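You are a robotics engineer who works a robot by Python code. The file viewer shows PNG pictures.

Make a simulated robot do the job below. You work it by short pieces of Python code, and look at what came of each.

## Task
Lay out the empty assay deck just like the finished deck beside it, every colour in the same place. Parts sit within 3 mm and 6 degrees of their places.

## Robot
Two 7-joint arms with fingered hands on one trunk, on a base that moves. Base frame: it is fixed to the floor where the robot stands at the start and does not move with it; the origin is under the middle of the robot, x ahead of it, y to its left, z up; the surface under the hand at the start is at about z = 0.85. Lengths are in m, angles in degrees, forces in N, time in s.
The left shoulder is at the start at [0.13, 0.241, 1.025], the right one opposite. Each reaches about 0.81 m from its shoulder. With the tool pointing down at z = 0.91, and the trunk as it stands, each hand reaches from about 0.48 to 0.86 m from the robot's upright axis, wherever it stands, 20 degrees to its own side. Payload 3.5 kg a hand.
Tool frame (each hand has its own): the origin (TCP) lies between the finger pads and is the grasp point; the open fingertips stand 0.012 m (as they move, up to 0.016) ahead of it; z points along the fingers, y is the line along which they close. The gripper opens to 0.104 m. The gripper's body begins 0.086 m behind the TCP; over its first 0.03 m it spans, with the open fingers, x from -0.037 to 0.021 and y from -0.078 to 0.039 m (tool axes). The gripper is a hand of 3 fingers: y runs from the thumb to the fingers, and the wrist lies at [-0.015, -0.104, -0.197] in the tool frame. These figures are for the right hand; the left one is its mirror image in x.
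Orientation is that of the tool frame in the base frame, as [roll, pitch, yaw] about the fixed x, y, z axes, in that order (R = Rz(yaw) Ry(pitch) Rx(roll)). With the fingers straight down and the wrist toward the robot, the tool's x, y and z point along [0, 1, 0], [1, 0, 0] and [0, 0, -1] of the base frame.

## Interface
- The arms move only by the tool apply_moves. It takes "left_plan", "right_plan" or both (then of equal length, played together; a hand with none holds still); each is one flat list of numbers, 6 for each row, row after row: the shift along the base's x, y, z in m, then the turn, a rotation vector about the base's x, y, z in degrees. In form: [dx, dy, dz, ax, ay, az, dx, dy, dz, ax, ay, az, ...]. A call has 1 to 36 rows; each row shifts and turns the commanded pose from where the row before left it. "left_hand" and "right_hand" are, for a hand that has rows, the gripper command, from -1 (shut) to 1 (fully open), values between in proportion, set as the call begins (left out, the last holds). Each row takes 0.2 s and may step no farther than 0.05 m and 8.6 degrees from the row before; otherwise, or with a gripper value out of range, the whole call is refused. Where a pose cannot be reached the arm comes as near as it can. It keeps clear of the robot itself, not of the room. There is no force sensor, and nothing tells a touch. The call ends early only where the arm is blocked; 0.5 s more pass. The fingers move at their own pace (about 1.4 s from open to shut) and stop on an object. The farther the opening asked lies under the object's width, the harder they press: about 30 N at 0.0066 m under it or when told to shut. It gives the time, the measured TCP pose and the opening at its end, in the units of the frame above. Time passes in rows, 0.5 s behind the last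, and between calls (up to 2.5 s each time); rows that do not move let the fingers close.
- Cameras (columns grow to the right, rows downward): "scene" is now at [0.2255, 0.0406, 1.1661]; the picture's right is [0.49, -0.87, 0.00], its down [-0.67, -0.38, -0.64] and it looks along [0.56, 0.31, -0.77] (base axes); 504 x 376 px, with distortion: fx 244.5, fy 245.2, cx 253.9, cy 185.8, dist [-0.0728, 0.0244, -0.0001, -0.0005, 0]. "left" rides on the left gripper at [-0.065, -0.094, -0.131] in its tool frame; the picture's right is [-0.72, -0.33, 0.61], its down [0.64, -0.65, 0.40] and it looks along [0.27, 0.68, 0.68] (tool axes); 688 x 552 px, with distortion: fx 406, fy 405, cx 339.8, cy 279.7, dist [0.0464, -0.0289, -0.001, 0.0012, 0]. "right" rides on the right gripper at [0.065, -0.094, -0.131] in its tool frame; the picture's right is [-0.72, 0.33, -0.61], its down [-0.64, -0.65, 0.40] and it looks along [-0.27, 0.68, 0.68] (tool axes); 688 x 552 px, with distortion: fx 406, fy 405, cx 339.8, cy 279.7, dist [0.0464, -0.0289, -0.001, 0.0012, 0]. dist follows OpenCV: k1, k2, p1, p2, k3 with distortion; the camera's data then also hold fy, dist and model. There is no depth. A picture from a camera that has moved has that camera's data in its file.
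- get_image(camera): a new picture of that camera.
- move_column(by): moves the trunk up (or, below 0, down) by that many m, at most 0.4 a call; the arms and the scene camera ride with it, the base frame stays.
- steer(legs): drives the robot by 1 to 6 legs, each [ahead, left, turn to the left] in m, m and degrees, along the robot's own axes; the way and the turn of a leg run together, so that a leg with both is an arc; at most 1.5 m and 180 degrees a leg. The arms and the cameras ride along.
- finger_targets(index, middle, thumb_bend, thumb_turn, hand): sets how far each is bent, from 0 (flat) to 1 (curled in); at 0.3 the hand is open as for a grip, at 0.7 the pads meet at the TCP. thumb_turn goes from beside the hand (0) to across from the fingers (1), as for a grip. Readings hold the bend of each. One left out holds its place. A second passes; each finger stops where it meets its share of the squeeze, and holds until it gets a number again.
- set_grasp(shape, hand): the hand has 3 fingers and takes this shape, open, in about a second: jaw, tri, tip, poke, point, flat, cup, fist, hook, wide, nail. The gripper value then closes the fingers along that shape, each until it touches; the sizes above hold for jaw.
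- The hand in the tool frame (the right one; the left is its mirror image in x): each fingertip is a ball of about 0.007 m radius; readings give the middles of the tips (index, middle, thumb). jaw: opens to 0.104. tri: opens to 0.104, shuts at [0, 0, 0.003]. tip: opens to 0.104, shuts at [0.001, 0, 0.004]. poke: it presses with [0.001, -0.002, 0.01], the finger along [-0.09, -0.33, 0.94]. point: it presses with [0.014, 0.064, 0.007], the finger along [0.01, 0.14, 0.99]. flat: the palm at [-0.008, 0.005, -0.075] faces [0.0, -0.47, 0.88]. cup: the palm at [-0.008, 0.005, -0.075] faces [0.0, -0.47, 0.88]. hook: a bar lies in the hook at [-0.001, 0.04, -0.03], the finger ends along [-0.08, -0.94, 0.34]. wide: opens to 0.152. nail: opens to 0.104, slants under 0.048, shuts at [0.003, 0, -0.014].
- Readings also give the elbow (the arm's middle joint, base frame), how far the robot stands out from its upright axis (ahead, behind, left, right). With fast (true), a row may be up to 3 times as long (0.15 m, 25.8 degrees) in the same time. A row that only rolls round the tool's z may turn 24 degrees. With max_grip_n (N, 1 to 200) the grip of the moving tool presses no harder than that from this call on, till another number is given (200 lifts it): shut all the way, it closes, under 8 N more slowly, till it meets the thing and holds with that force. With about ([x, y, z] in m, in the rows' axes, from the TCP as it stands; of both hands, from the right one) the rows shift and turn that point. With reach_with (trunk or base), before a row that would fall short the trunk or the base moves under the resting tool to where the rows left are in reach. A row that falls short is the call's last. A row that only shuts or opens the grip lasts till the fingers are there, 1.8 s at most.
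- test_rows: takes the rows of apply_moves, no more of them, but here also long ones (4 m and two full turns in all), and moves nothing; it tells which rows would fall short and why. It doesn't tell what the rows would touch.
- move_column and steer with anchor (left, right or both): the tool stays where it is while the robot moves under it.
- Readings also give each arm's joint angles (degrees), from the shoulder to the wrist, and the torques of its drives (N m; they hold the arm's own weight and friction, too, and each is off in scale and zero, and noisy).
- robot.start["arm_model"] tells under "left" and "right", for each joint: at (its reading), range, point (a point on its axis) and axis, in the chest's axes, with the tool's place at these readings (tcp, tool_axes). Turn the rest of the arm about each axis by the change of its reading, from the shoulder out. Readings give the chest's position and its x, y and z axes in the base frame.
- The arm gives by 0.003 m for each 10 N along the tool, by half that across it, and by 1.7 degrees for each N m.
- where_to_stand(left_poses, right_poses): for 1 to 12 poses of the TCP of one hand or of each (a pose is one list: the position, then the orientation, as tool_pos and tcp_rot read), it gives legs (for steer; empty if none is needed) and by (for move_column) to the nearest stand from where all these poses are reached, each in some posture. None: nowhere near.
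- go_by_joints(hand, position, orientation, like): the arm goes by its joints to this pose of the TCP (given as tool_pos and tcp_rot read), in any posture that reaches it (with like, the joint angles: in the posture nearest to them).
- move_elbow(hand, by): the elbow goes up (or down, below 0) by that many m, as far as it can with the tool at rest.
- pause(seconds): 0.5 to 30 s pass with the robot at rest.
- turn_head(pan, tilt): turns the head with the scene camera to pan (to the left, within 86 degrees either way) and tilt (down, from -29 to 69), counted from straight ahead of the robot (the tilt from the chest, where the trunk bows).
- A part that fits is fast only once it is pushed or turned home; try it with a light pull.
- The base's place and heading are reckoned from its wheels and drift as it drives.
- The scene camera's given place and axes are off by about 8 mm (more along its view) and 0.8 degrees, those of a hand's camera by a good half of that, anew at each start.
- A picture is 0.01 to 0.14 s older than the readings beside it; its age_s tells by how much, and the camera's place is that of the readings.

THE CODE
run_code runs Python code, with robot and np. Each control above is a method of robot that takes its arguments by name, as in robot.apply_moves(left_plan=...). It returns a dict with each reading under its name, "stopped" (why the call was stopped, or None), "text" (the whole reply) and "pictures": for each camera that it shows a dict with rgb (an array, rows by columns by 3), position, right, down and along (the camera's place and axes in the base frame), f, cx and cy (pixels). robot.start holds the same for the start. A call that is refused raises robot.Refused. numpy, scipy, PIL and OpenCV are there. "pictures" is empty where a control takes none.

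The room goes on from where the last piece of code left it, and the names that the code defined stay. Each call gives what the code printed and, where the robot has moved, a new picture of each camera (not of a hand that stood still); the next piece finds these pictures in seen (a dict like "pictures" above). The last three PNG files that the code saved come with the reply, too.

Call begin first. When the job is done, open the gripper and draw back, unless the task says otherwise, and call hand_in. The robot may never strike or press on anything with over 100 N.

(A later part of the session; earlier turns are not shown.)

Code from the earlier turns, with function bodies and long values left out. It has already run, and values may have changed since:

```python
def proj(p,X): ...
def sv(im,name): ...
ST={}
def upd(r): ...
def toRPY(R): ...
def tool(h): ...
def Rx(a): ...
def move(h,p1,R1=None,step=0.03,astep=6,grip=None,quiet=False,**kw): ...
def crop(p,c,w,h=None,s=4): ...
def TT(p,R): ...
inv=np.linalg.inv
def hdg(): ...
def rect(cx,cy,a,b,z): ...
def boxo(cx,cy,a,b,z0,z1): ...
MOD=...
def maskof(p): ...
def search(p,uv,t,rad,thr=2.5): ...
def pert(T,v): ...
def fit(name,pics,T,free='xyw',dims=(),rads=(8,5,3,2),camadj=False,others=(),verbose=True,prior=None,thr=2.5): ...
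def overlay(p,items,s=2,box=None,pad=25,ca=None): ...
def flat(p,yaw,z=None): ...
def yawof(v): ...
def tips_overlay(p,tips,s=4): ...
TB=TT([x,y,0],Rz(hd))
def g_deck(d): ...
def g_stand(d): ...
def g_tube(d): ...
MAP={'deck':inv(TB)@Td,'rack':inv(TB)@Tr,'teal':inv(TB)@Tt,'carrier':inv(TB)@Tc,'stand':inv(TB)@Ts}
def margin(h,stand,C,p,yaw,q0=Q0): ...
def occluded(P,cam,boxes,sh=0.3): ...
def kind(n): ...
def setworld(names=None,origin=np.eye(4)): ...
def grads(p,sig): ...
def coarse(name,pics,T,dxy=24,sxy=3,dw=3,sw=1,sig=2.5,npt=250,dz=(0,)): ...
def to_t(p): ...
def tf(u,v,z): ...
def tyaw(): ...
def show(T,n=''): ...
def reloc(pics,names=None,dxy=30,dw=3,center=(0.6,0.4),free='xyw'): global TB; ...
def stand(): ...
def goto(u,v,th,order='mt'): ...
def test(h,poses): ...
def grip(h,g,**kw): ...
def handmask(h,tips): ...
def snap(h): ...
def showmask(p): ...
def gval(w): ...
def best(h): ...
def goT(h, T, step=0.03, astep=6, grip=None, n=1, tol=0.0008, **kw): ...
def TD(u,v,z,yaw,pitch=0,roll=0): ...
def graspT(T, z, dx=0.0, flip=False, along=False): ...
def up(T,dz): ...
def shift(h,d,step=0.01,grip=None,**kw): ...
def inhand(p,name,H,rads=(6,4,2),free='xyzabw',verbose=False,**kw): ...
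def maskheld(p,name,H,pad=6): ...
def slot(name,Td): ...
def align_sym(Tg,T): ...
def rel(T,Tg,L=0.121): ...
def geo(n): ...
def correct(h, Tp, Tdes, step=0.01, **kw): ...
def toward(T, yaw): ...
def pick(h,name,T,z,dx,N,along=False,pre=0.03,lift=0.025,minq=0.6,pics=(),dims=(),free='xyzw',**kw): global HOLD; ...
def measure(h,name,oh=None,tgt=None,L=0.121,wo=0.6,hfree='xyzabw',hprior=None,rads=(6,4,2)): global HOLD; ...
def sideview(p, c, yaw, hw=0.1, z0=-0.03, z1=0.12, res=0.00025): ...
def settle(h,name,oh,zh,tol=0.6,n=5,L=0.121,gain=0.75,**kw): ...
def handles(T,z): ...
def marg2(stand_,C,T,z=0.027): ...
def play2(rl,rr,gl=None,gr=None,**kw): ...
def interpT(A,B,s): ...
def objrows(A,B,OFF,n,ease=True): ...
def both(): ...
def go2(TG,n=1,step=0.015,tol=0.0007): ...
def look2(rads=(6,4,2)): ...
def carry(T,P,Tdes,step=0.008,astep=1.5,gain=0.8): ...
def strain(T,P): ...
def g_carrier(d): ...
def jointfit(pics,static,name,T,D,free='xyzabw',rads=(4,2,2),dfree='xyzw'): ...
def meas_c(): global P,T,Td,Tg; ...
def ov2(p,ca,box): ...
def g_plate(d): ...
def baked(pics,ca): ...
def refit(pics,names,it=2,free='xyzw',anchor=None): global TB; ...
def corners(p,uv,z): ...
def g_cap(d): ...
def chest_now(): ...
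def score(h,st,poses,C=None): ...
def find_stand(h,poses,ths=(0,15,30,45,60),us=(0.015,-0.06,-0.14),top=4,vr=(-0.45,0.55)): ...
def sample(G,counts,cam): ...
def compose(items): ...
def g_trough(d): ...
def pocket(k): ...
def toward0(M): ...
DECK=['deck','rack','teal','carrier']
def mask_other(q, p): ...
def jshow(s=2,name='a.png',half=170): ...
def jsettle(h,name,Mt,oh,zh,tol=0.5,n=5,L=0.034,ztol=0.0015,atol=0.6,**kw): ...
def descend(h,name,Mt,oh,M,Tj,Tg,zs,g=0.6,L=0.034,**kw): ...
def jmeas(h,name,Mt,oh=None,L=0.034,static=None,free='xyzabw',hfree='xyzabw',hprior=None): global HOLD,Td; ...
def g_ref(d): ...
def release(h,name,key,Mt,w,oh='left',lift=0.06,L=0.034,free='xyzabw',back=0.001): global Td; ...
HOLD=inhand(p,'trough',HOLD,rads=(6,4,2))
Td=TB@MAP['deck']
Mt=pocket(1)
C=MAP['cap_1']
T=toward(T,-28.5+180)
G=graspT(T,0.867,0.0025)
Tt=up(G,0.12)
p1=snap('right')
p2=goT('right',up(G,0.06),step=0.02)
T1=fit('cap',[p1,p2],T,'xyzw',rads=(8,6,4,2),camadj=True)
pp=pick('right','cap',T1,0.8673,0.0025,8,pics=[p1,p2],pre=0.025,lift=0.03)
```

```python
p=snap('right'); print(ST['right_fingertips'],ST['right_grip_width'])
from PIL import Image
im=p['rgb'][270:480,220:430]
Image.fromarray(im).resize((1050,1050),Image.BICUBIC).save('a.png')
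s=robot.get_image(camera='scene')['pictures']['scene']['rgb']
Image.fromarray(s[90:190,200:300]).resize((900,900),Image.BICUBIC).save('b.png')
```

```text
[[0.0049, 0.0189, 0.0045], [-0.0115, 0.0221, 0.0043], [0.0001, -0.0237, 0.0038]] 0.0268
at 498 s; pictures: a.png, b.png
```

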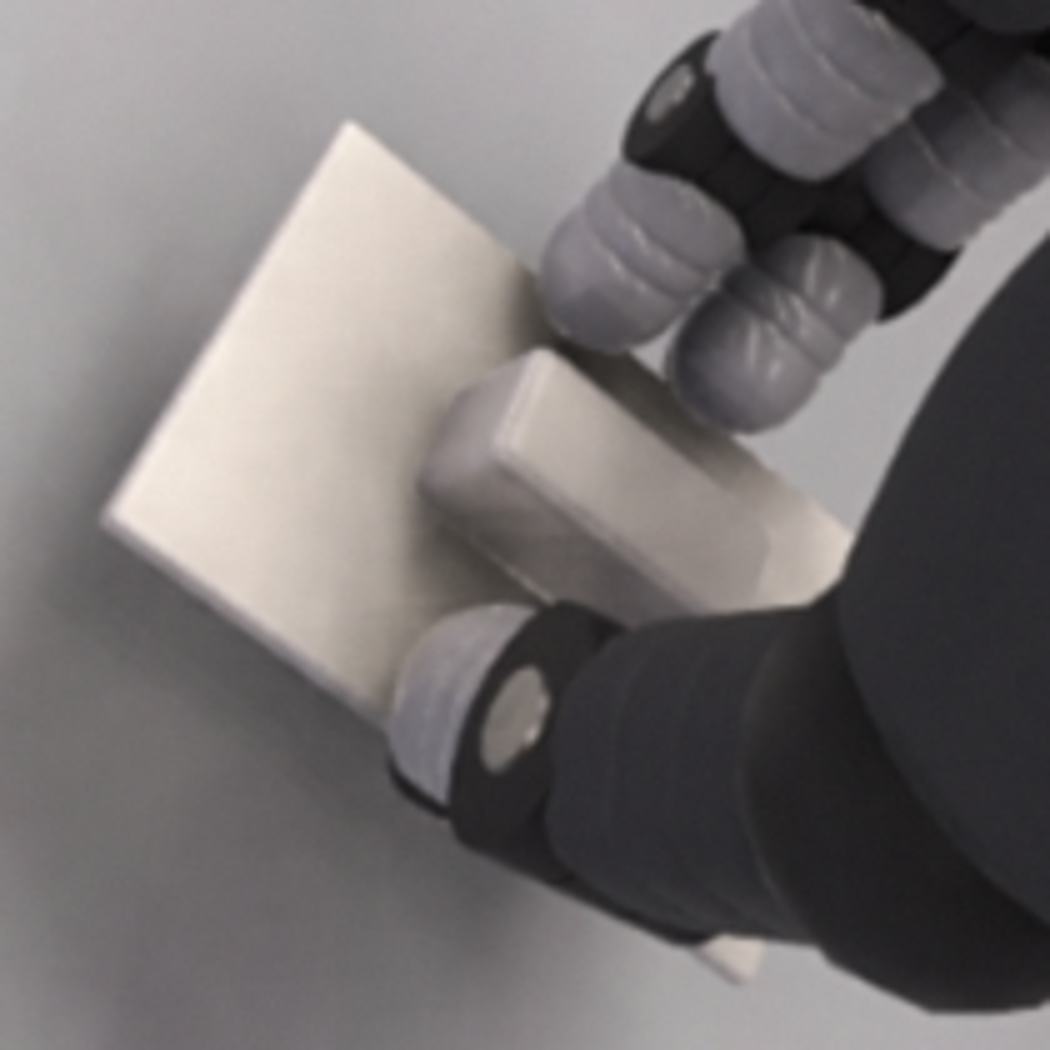

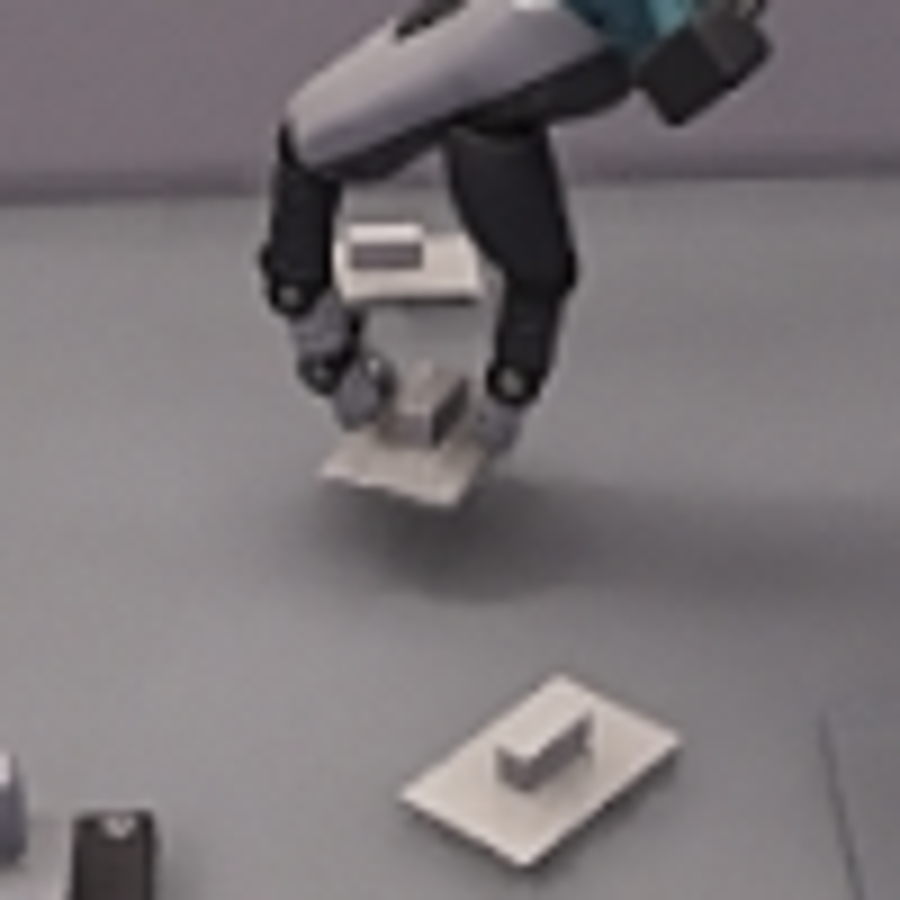

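```python
p=snap('right'); Tc=p['T']@HOLD; print(Tc[2,3])
shift('right',[0,0,-(Tc[2,3]-0.8556)+0.004],0.006)
p=snap('right'); HOLD=inhand(p,'cap',HOLD,rads=(4,2)); Tc=p['T']@HOLD; print(Tc[2,3], p['T'][2,3])
shift('right',[0,0,0.8678-p['T'][2,3]],0.002)
grip('right',gval(0.042)); shift('right',[0,0,0.03],0.008)
grip('right',gval(0.021))
p1=snap('right'); print(ST['right_fingertips'])
T1=fit('cap',[p1],T1,'xyw',rads=(10,8,6,4,2))
sv(overlay(p1,[('cap',T1)],2),'a.png')
```

```text
0.8842303086037276
 in hand [-2.1 -1.1 13.2] tilt [ 0.22 -1.19 -0.07] q [54.    0.1   0.87]
0.8594348846259644 0.8725900203349441
[[0.0058, 0.0152, 0.0026], [-0.0105, 0.0158, 0.0041], [0.0006, -0.0153, 0.0016]]
cap n 81 med|r| 0.18 in<0.7 0.93 pos(r) [ 0.5754 -0.5096  0.8553] rpy(r) [  0.     0.   105.27] sd [0.15 0.12 0.34]
at 503 s; pictures: scene, right, a.png
```

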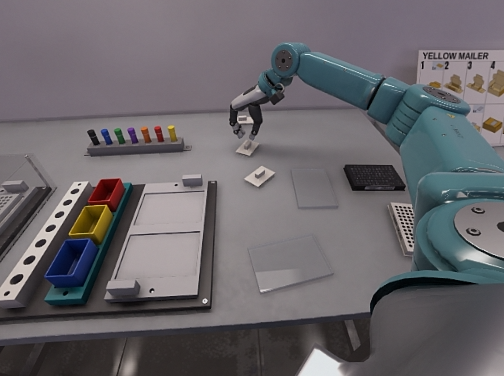

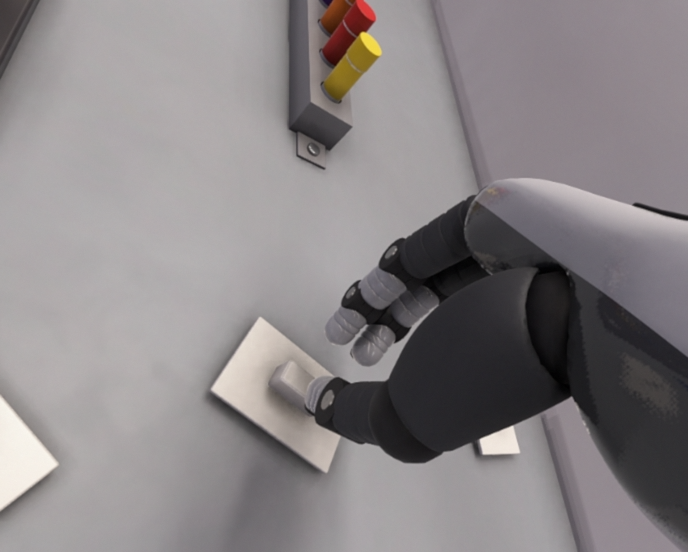

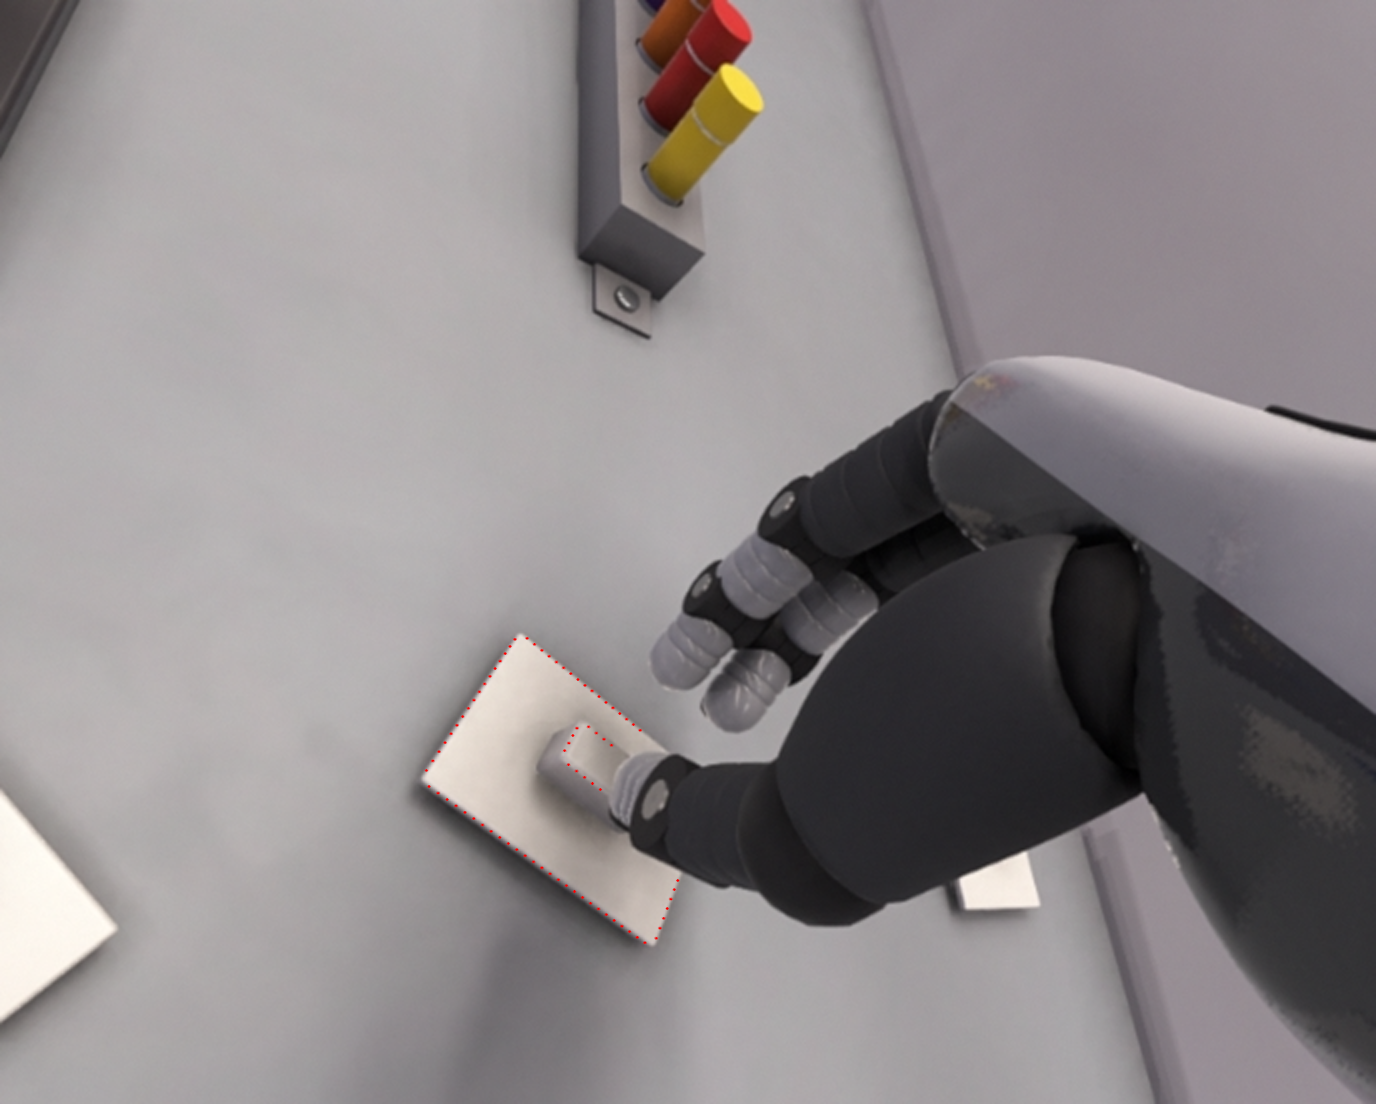

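```python
grip('right',gval(0.022)); upd(robot.pause(seconds=0.5)); print(ST['right_fingertips'])
pp=pick('right','cap',T1,0.8692,0.0025,8,pics=[p1],pre=0.018,lift=0.02,free='xyw')
print(pp is not None, ST['right_fingertips'])
```

```text
[[0.0061, 0.0165, 0.0041], [-0.0112, 0.0182, 0.0045], [0.0, -0.0199, 0.0029]]
right at [0.761  0.2199 0.8866] err [-0.1  0.3 -0.6] [-0.29 -0.03  0.41] q [ 84  76 -63  80  93 -60 -16] w 0.0212
cap n 165 med|r| 0.17 in<0.7 0.92 pos(r) [ 0.5757 -0.5094  0.8553] rpy(r) [  0.     0.   105.28] sd [0.39 0.39 0.24]
right at [0.7615 0.2187 0.879 ] err [ 0.6 -1.1  1.8] [ 0.14  0.07 -0.08] q [ 83  77 -63  80  94 -59 -16] w 0.0212
right at [0.7605 0.2198 0.8686] err [-0.6 -0.2 -0.6] [ 0.14  0.07 -0.07] q [ 81  77 -64  80  94 -57 -16] w 0.0223
cap n 43 med|r| 0.16 in<0.7 0.88 pos(r) [ 0.5751 -0.5094  0.8553] rpy(r) [  0.    0.  105.3] sd [0.17 0.26 0.65]
in tool [-2.9 -0.2 13.3]
0.006 [[0.006, 0.0093, 0.0041], [-0.0104, 0.0089, 0.0036], [-0.0003, -0.0141, 0.003]]
 in hand [-2.9 -2.1 13.3] tilt [ 0.11 -0.11  1.37] q [54.    0.2   0.91]
 in hand [-2.7 -2.4 12.8] tilt [-1.16 -0.05  2.75] q [52.    0.08  0.96]
True [[0.006, 0.0093, 0.0041], [-0.0104, 0.0089, 0.0036], [-0.0002, -0.0133, 0.0029]]
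at 509 s; pictures: scene, right, a.png
```

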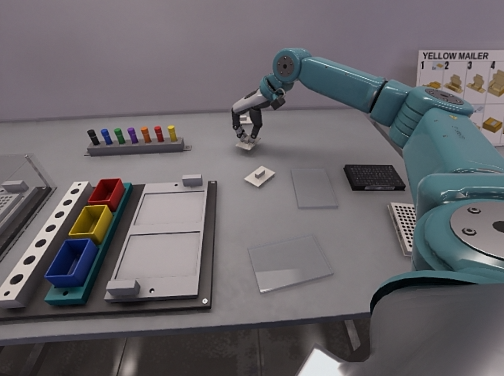

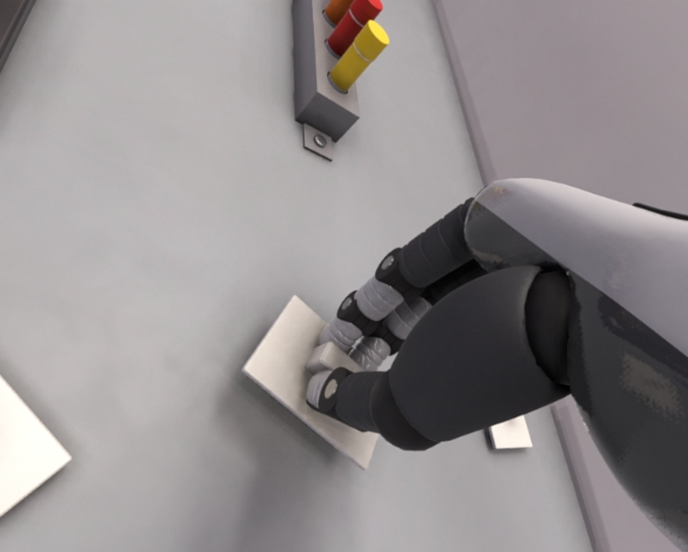

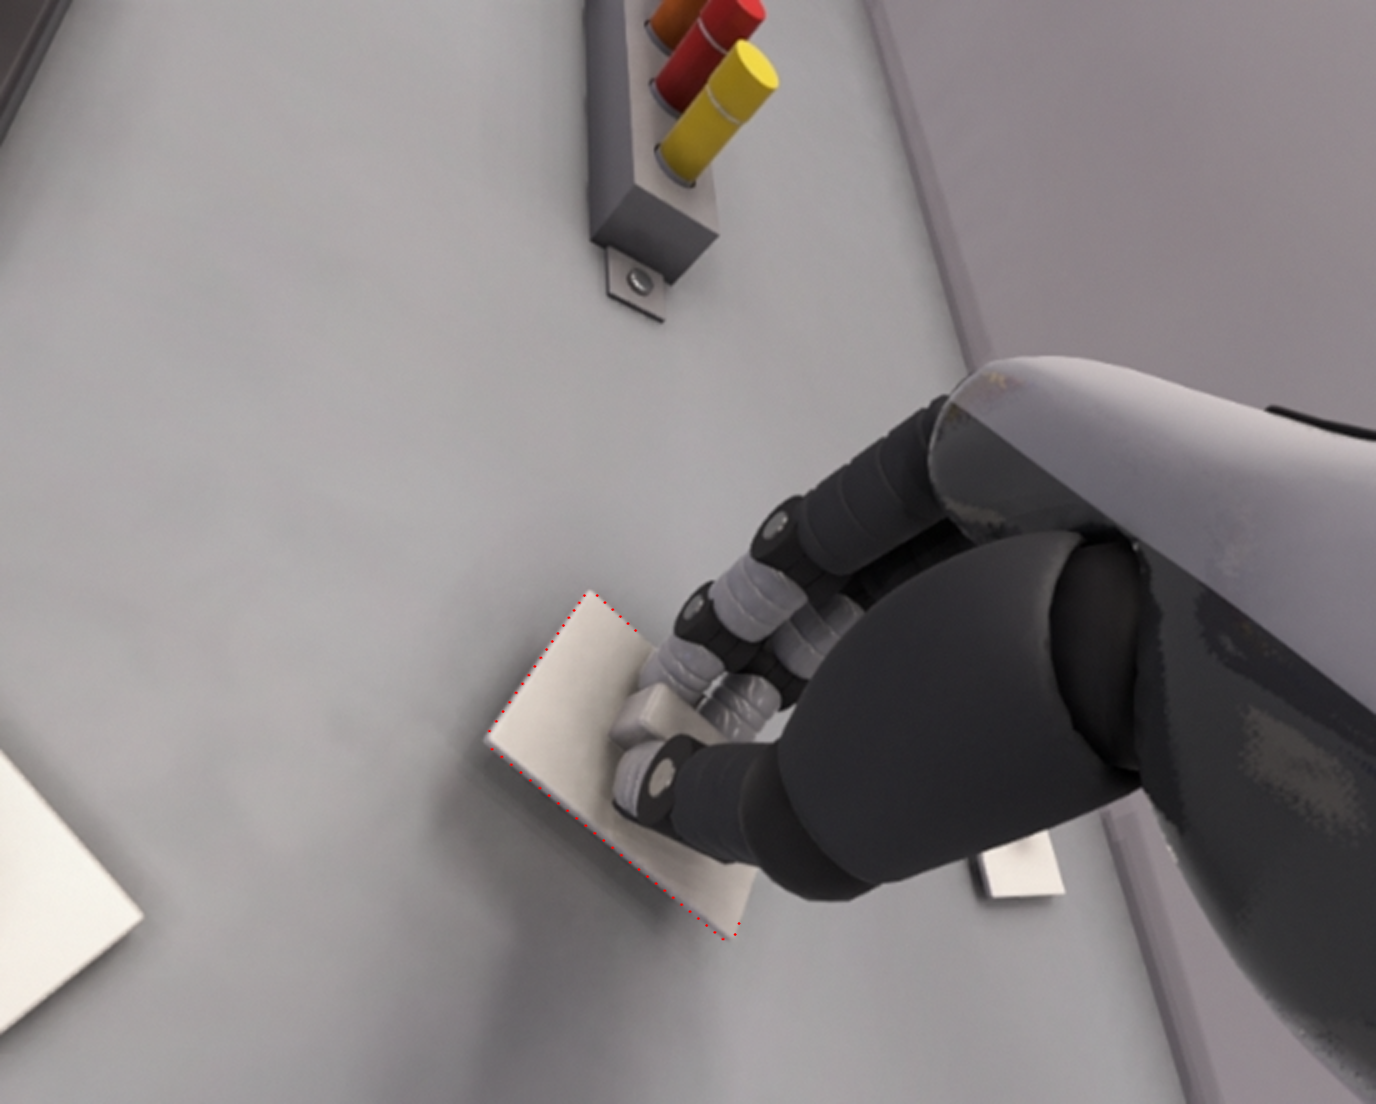

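```python
def capT(k): return inv(MAP['deck'])@MAP[k]@TT([0,0,0.0431],np.eye(3))
Mt=capT('trough_red'); print(Mt[:3,3])
p0,_=tool('right'); shift('right',[0,0,0.985-p0[2]],0.02)
G=up(align_sym(Td@Mt,TD(0,0,0,90)@HOLD),0.055)@inv(HOLD)
move('right',G[:3,3],G[:3,:3],step=0.025,astep=4)
p2=goT('right',up(G,-0.025),step=0.01)
M,Tj,Tg=jsettle('right','cap',Mt,'left',0.02,n=2,tol=1.0,ztol=0.003)
jshow()
```

```text
[0.07731763 0.04832208 0.05168274]
right err [ 1.5 -1.  -1.3] [ 0.01  0.2  -0.06] q [101.3, 33.1, -65.3, 77.5, 85.4, -76.2, -4.6] w 0.0054
right at [0.5509 0.5207 0.9524] err [-0.3  0.3 -0.9] [ 0.08 -0.26 -0.22] q [ 98  34 -66  80  83 -74  -4] w 0.0054
 in hand [-2.8 -2.3 12.7] tilt [-1.17 -0.04  2.65] q [43.   1.4  0.3]
[3705.      0.29    0.84] rel mid [-0.63 -1.56 28.18] ends [-0.67  0.02 27.58] [-0.58 -3.13 28.77] rpy [-4.92  1.    2.66]
 in hand [-2.6 -2.5 12.8] tilt [-1.05 -0.29  1.98] q [53.    0.66  0.55]
[3631.      0.28    0.83] rel mid [-0.02  0.48 19.21] ends [-0.03 -0.18 18.74] [-0.01  1.14 19.67] rpy [ 3.77  0.78 -1.11]
at 516 s; pictures: scene, right, a.png
```

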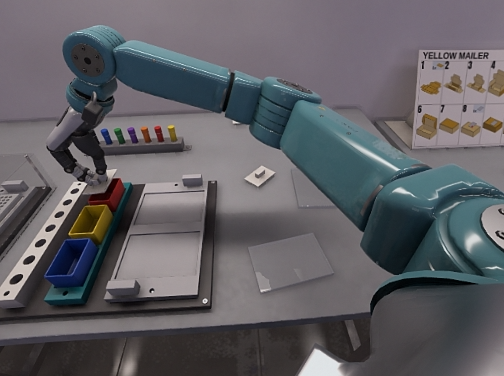

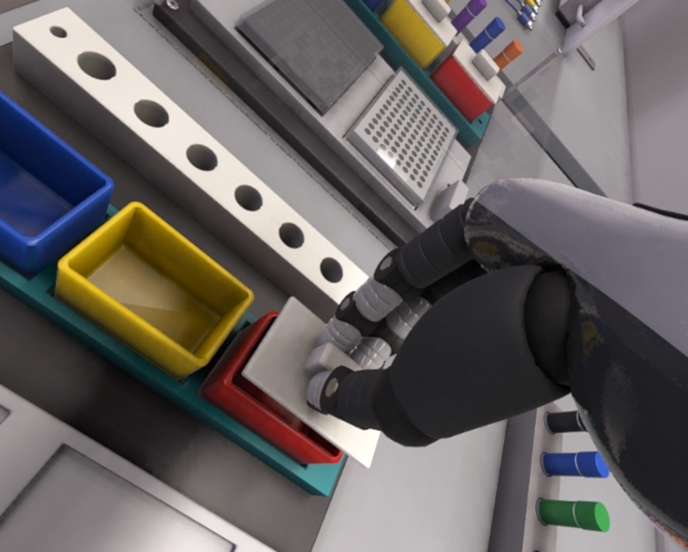

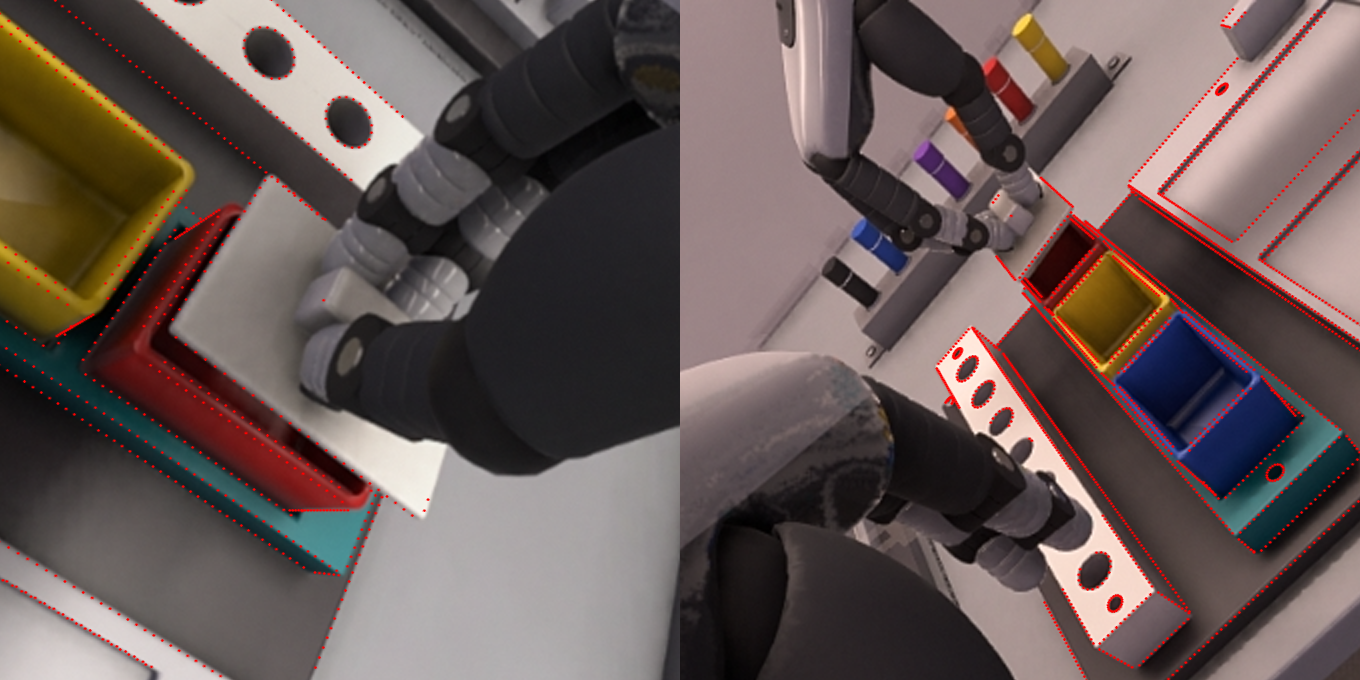

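```python
def g_cap(d):
    s=rect(0,0,d['L'],d['W'],0)+rect(0,0,d['L'],d['W'],-d['t'])+rect(0,0,d['ka'],d['kb'],d['kh'])
    return dict(segs=s,boxes=[boxo(0,0,d['L'],d['W'],-d['t'],0),boxo(0,0,d['ka'],d['kb'],0,d['kh'])])
CAP0=MOD['cap']
MOD['cap2']=(g_cap,dict(MOD['cap'][1],t=2.0))
pr,pl=jmeas.pics
c=proj(pl,jmeas.Tj[:3,3]); c2=proj(pr,jmeas.Tj[:3,3]); print(c,c2)
sv(np.hstack([crop(pl,np.ravel(c),100,100,8),crop(pr,np.ravel(c2),200,200,4)]),'a.png')
```

```text
[[296.67033127 111.24201004]] [[327.17331229 379.88000911]]
at 516 s; pictures: a.png
```

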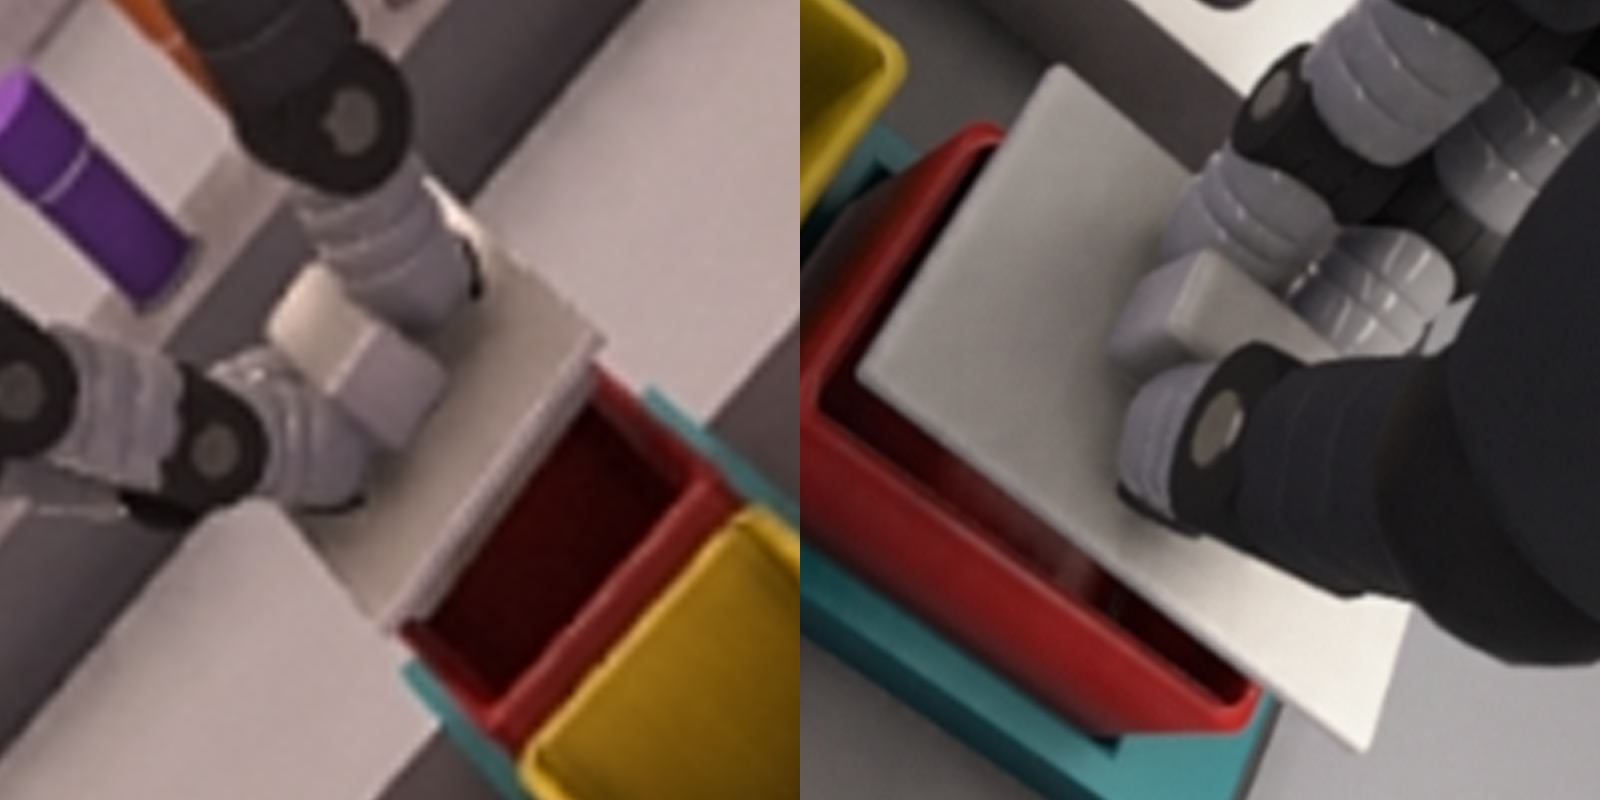

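```python
print(rect(0,0,2,1,0))
def g_cap(d):
    L,W,t=d['L']/2,d['W']/2,d['t']; S=lambda a,b:(np.array(a,float),np.array(b,float))
    r0=rect(0,0,d['L'],d['W'],0); r1=rect(0,0,d['L'],d['W'],-t); s=[]
    for a,b in zip(r0,r1):
        m=(np.array(a[0])+np.array(a[1]))/2; s.append(b if m[0]+m[1]>0 else a)
    s+=rect(0,0,d['ka'],d['kb'],d['kh'])+rect(0,0,d['pl'],d['pw'],-d['pd'])
    return dict(segs=s,boxes=[boxo(0,0,d['L'],d['W'],-t,0),boxo(0,0,d['ka'],d['kb'],0,d['kh']),boxo(0,0,d['pl'],d['pw'],-d['pd'],-t)])
MOD['cap2']=(g_cap,dict(MOD['cap'][1],t=1.8,pl=61.0,pw=37.5,pd=5.8))
H2=inhand(pp,'cap2',HOLD,rads=(4,2,2))
H3=inhand(pr,'cap2',HOLD,rads=(4,2,2))
Tj,Td_=jointfit(jmeas.pics,DECK,'cap2',pr['T']@H3,Td,rads=(3,2,2)); M=rel(Tj,align_sym(Td_@Mt,Tj),0.034)
print('in tool',((inv(pr['T'])@Tj)[:3,3]*1000).round(1),toRPY((inv(pr['T'])@Tj)[:3,:3]@Rx(180)).round(2))
ov=[overlay(q,[('joint',Td_)],6) for q in (pl,pr)] if False else None
jmeas.Tj=Tj; Td=Td_; jshow()
```

```text
[((-1.0, -0.5, 0), (1.0, -0.5, 0)), ((1.0, -0.5, 0), (1.0, 0.5, 0)), ((1.0, 0.5, 0), (-1.0, 0.5, 0)), ((-1.0, 0.5, 0), (-1.0, -0.5, 0))]
 in hand [-3.6 -1.  14.2] tilt [-0.2  -0.22  2.9 ] q [53.    0.08  1.  ]
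 in hand [-3.3 -1.4 13.7] tilt [ 0.23 -0.68  1.05] q [53.    0.1   0.96]
 rel mid [-0.19  0.35 19.63] ends [-0.19 -0.25 19.8 ] [-0.18  0.94 19.45] rpy [ 6.02 -0.29 -1.01]
in tool [-3.5 -1.7 14.1] [ 0.25 -0.55  0.95]
at 516 s; pictures: a.png
```

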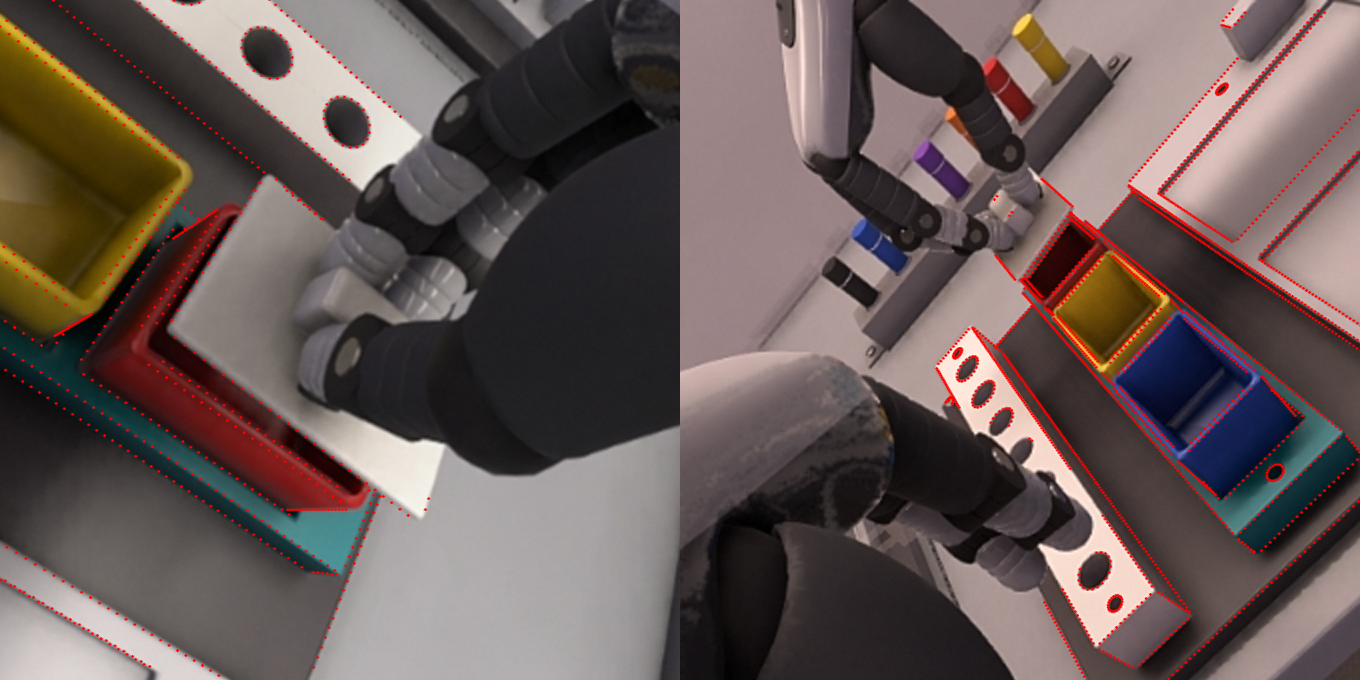

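```python
HOLD=H3
M,Tj,Tg=jsettle('right','cap2',Mt,'left',0.016,n=2,tol=1.0,ztol=0.003,free='xyzw')
M,Tj,Tg=jsettle('right','cap2',Mt,'left',0.007,n=4,tol=0.55,free='xyzw')
def jzoom(s=8):
    pr,pl=jmeas.pics; c=proj(pl,jmeas.Tj[:3,3]); c2=proj(pr,jmeas.Tj[:3,3])
    sv(np.hstack([crop(pl,np.ravel(c),700/s,700/s,s),crop(pr,np.ravel(c2),1400/s,1400/s,s/2)]),'b.png')
jshow(); jzoom(6)
```

```text
in hand [-3.3 -1.3 13.7] tilt [ 0.23 -0.69  1.04] q [52.    0.09  0.94]
[3693.      0.28    0.84] rel mid [-0.18  0.34 19.68] ends [-0.19 -0.27 19.76] [-0.18  0.95 19.59] rpy [ 6.   -0.14 -1.02]
 in hand [-3.3 -1.3 13.7] tilt [ 0.24 -0.67  1.02] q [52.    0.09  0.96]
[3668.      0.28    0.84] rel mid [ 0.49 -0.09 16.4 ] ends [ 0.49  0.04 16.44] [ 0.49 -0.21 16.36] rpy [ 0.09 -0.06  0.21]
 in hand [-3.3 -1.3 13.7] tilt [ 0.25 -0.66  1.01] q [52.    0.09  0.96]
[3682.      0.28    0.84] rel mid [ 0.49 -0.12 16.39] ends [ 0.49  0.01 16.44] [ 0.49 -0.24 16.35] rpy [ 0.09 -0.08  0.21]
 in hand [-3.3 -1.3 13.7] tilt [ 0.26 -0.67  0.93] q [52.    0.06  0.98]
[3534.      0.27    0.84] rel mid [ 0.48 -0.11  6.45] ends [0.48 0.11 6.53] [ 0.48 -0.33  6.37] rpy [ 0.18 -0.14  0.37]
 in hand [-3.4 -1.3 13.7] tilt [ 0.27 -0.65  0.91] q [52.    0.08  0.98]
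[3623.      0.27    0.84] rel mid [-0.8   0.28  7.05] ends [-0.81  0.14  7.14] [-0.8   0.42  6.96] rpy [ 0.16 -0.15 -0.24]
 in hand [-3.3 -1.3 13.7] tilt [ 0.26 -0.63  0.93] q [52.    0.07  1.  ]
[3592.      0.27    0.85] rel mid [ 0.11 -0.14  7.28] ends [ 0.11 -0.27  7.06] [ 0.11 -0.01  7.49] rpy [-0.32  0.36 -0.22]
at 519 s; pictures: scene, right, a.png, b.png
```

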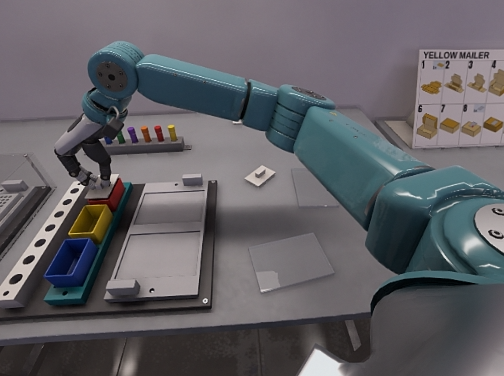

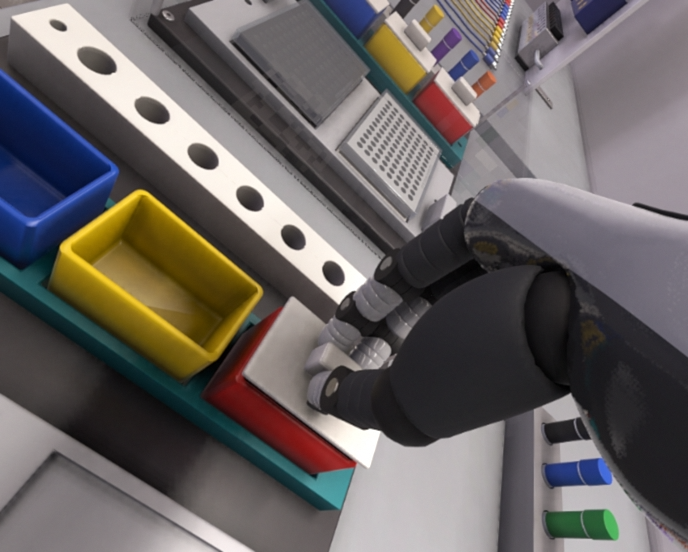

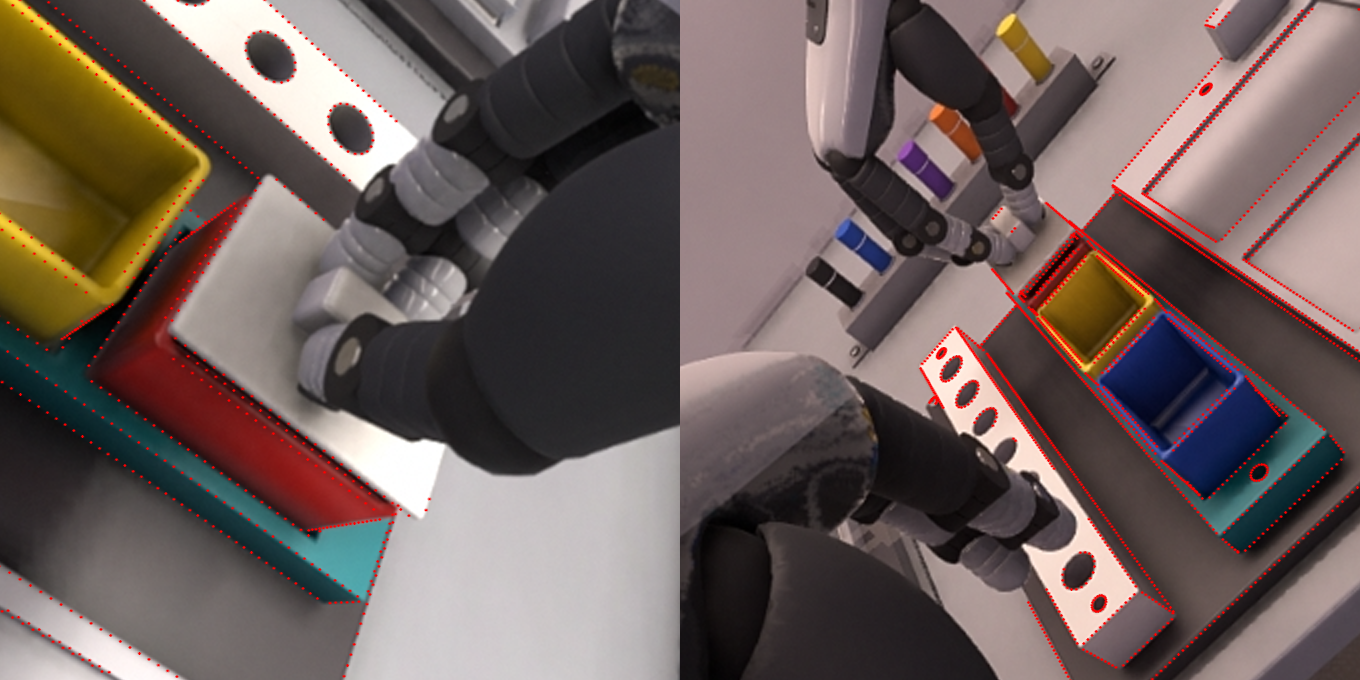

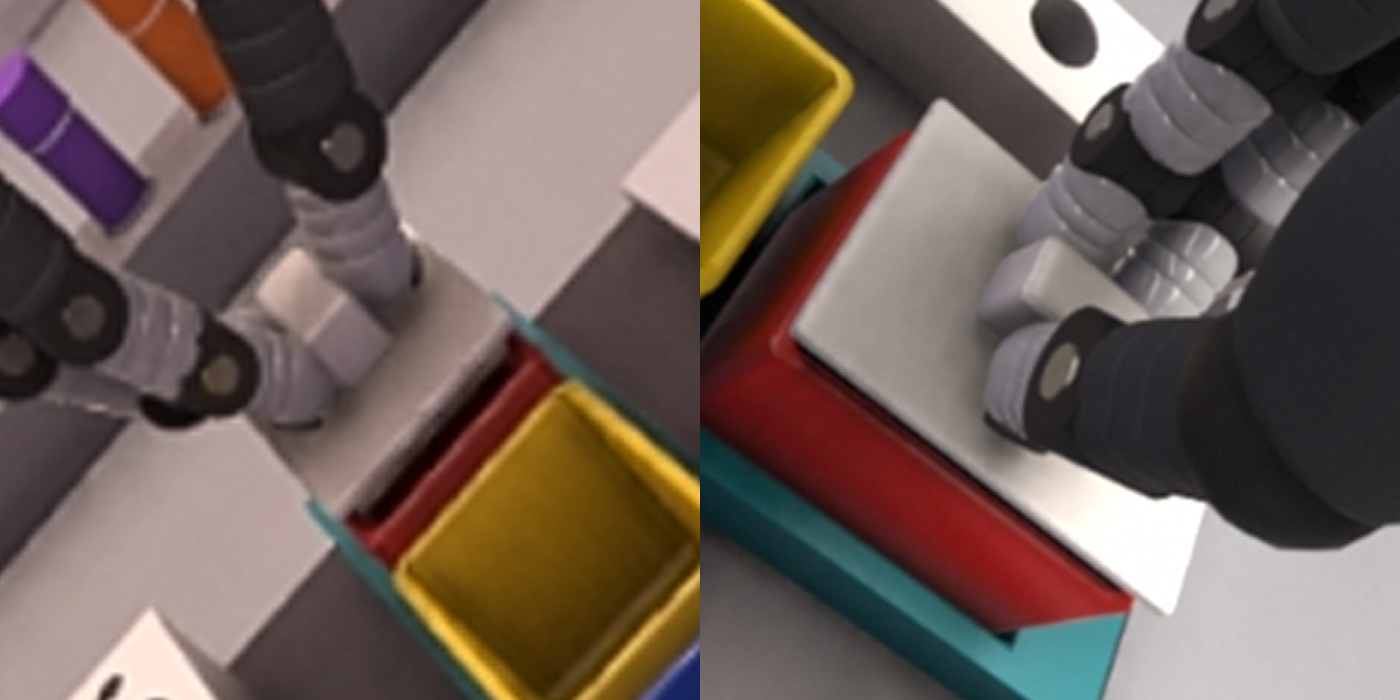

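```python
M,Tj,Tg,ok=descend('right','cap2',Mt,'left',M,Tj,Tg,[0.003,0.0],free='xyzw')
print(ok,ST['right_fingertips']); jzoom(6)
```

```text
in hand [-3.3 -1.3 13.7] tilt [ 0.27 -0.64  0.9 ] q [52.    0.07  0.92]
[3527.      0.26    0.85] rel mid [ 0.13 -0.12  3.01] ends [ 0.13 -0.24  2.79] [ 0.13 -0.01  3.23] rpy [-0.3   0.37 -0.19]
 in hand [-3.4 -1.2 13.7] tilt [ 0.31 -0.64  0.84] q [52.   0.1  0.9]
[3551.      0.26    0.84] rel mid [-0.03 -0.35  0.12] ends [-0.03 -0.38 -0.13] [-0.03 -0.32  0.38] rpy [-0.32  0.44 -0.05]
True [[0.006, 0.0093, 0.0041], [-0.0105, 0.0086, 0.0039], [0.0002, -0.013, 0.0033]]
at 521 s; pictures: scene, right, b.png
```

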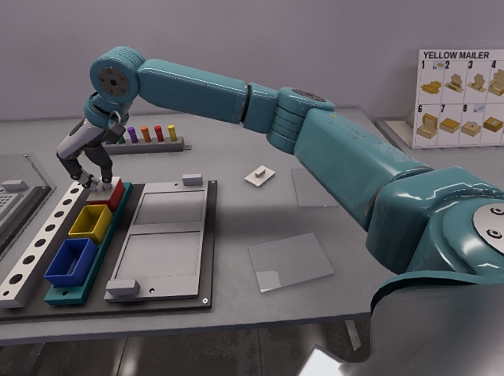

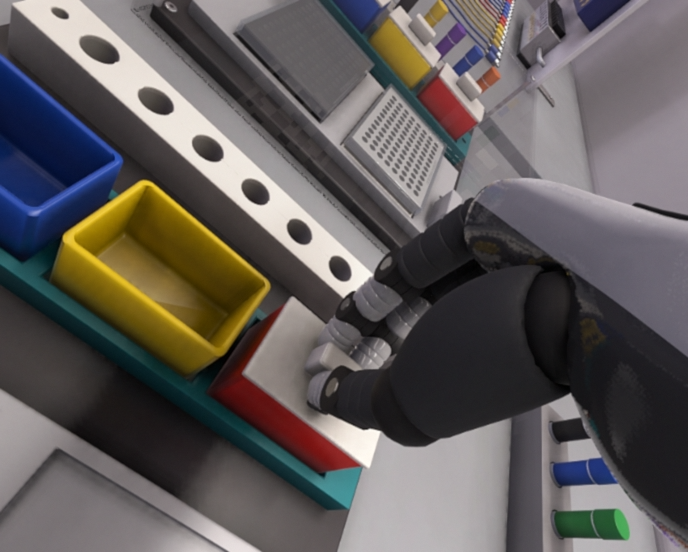

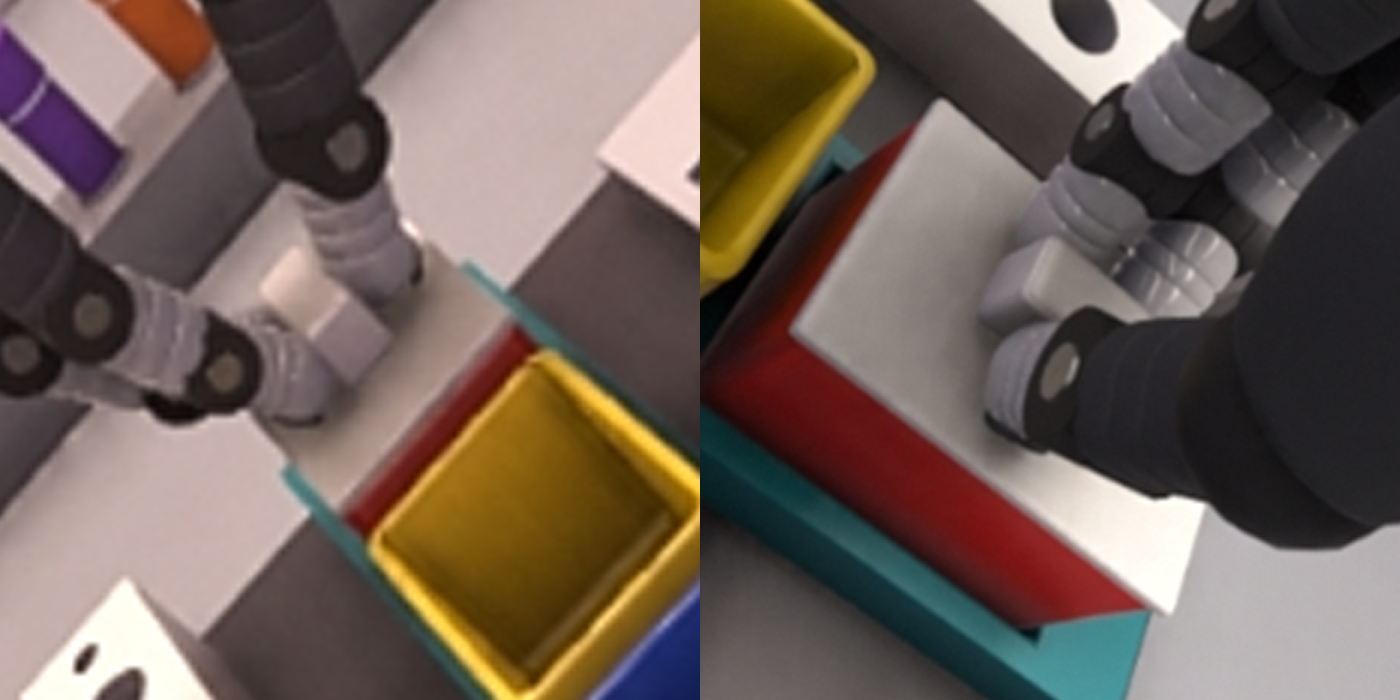

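```python
shift('right',[0,0,-0.0012],0.002); M,Tj,Tg=jmeas('right','cap2',Mt,'left',free='xyzw')
release('right','cap2','cap2_red',Mt,0.022,back=0,lift=0.04)
jzoom(6)
```

```text
in hand [-3.4 -1.2 13.7] tilt [ 0.31 -0.64  0.82] q [52.    0.06  0.96]
[3543.      0.26    0.85] rel mid [-0.05 -0.34  0.11] ends [-0.05 -0.42 -0.14] [-0.05 -0.26  0.37] rpy [-0.32  0.43 -0.13]
released [3652.      0.29    0.85] rel mid [ 0.3  -1.27  0.99] ends [ 0.3  -0.92  1.41] [ 0.31 -1.61  0.58] rpy [ 1.02 -0.7   0.58]
at 524 s; pictures: scene, right, a.png, b.png
```

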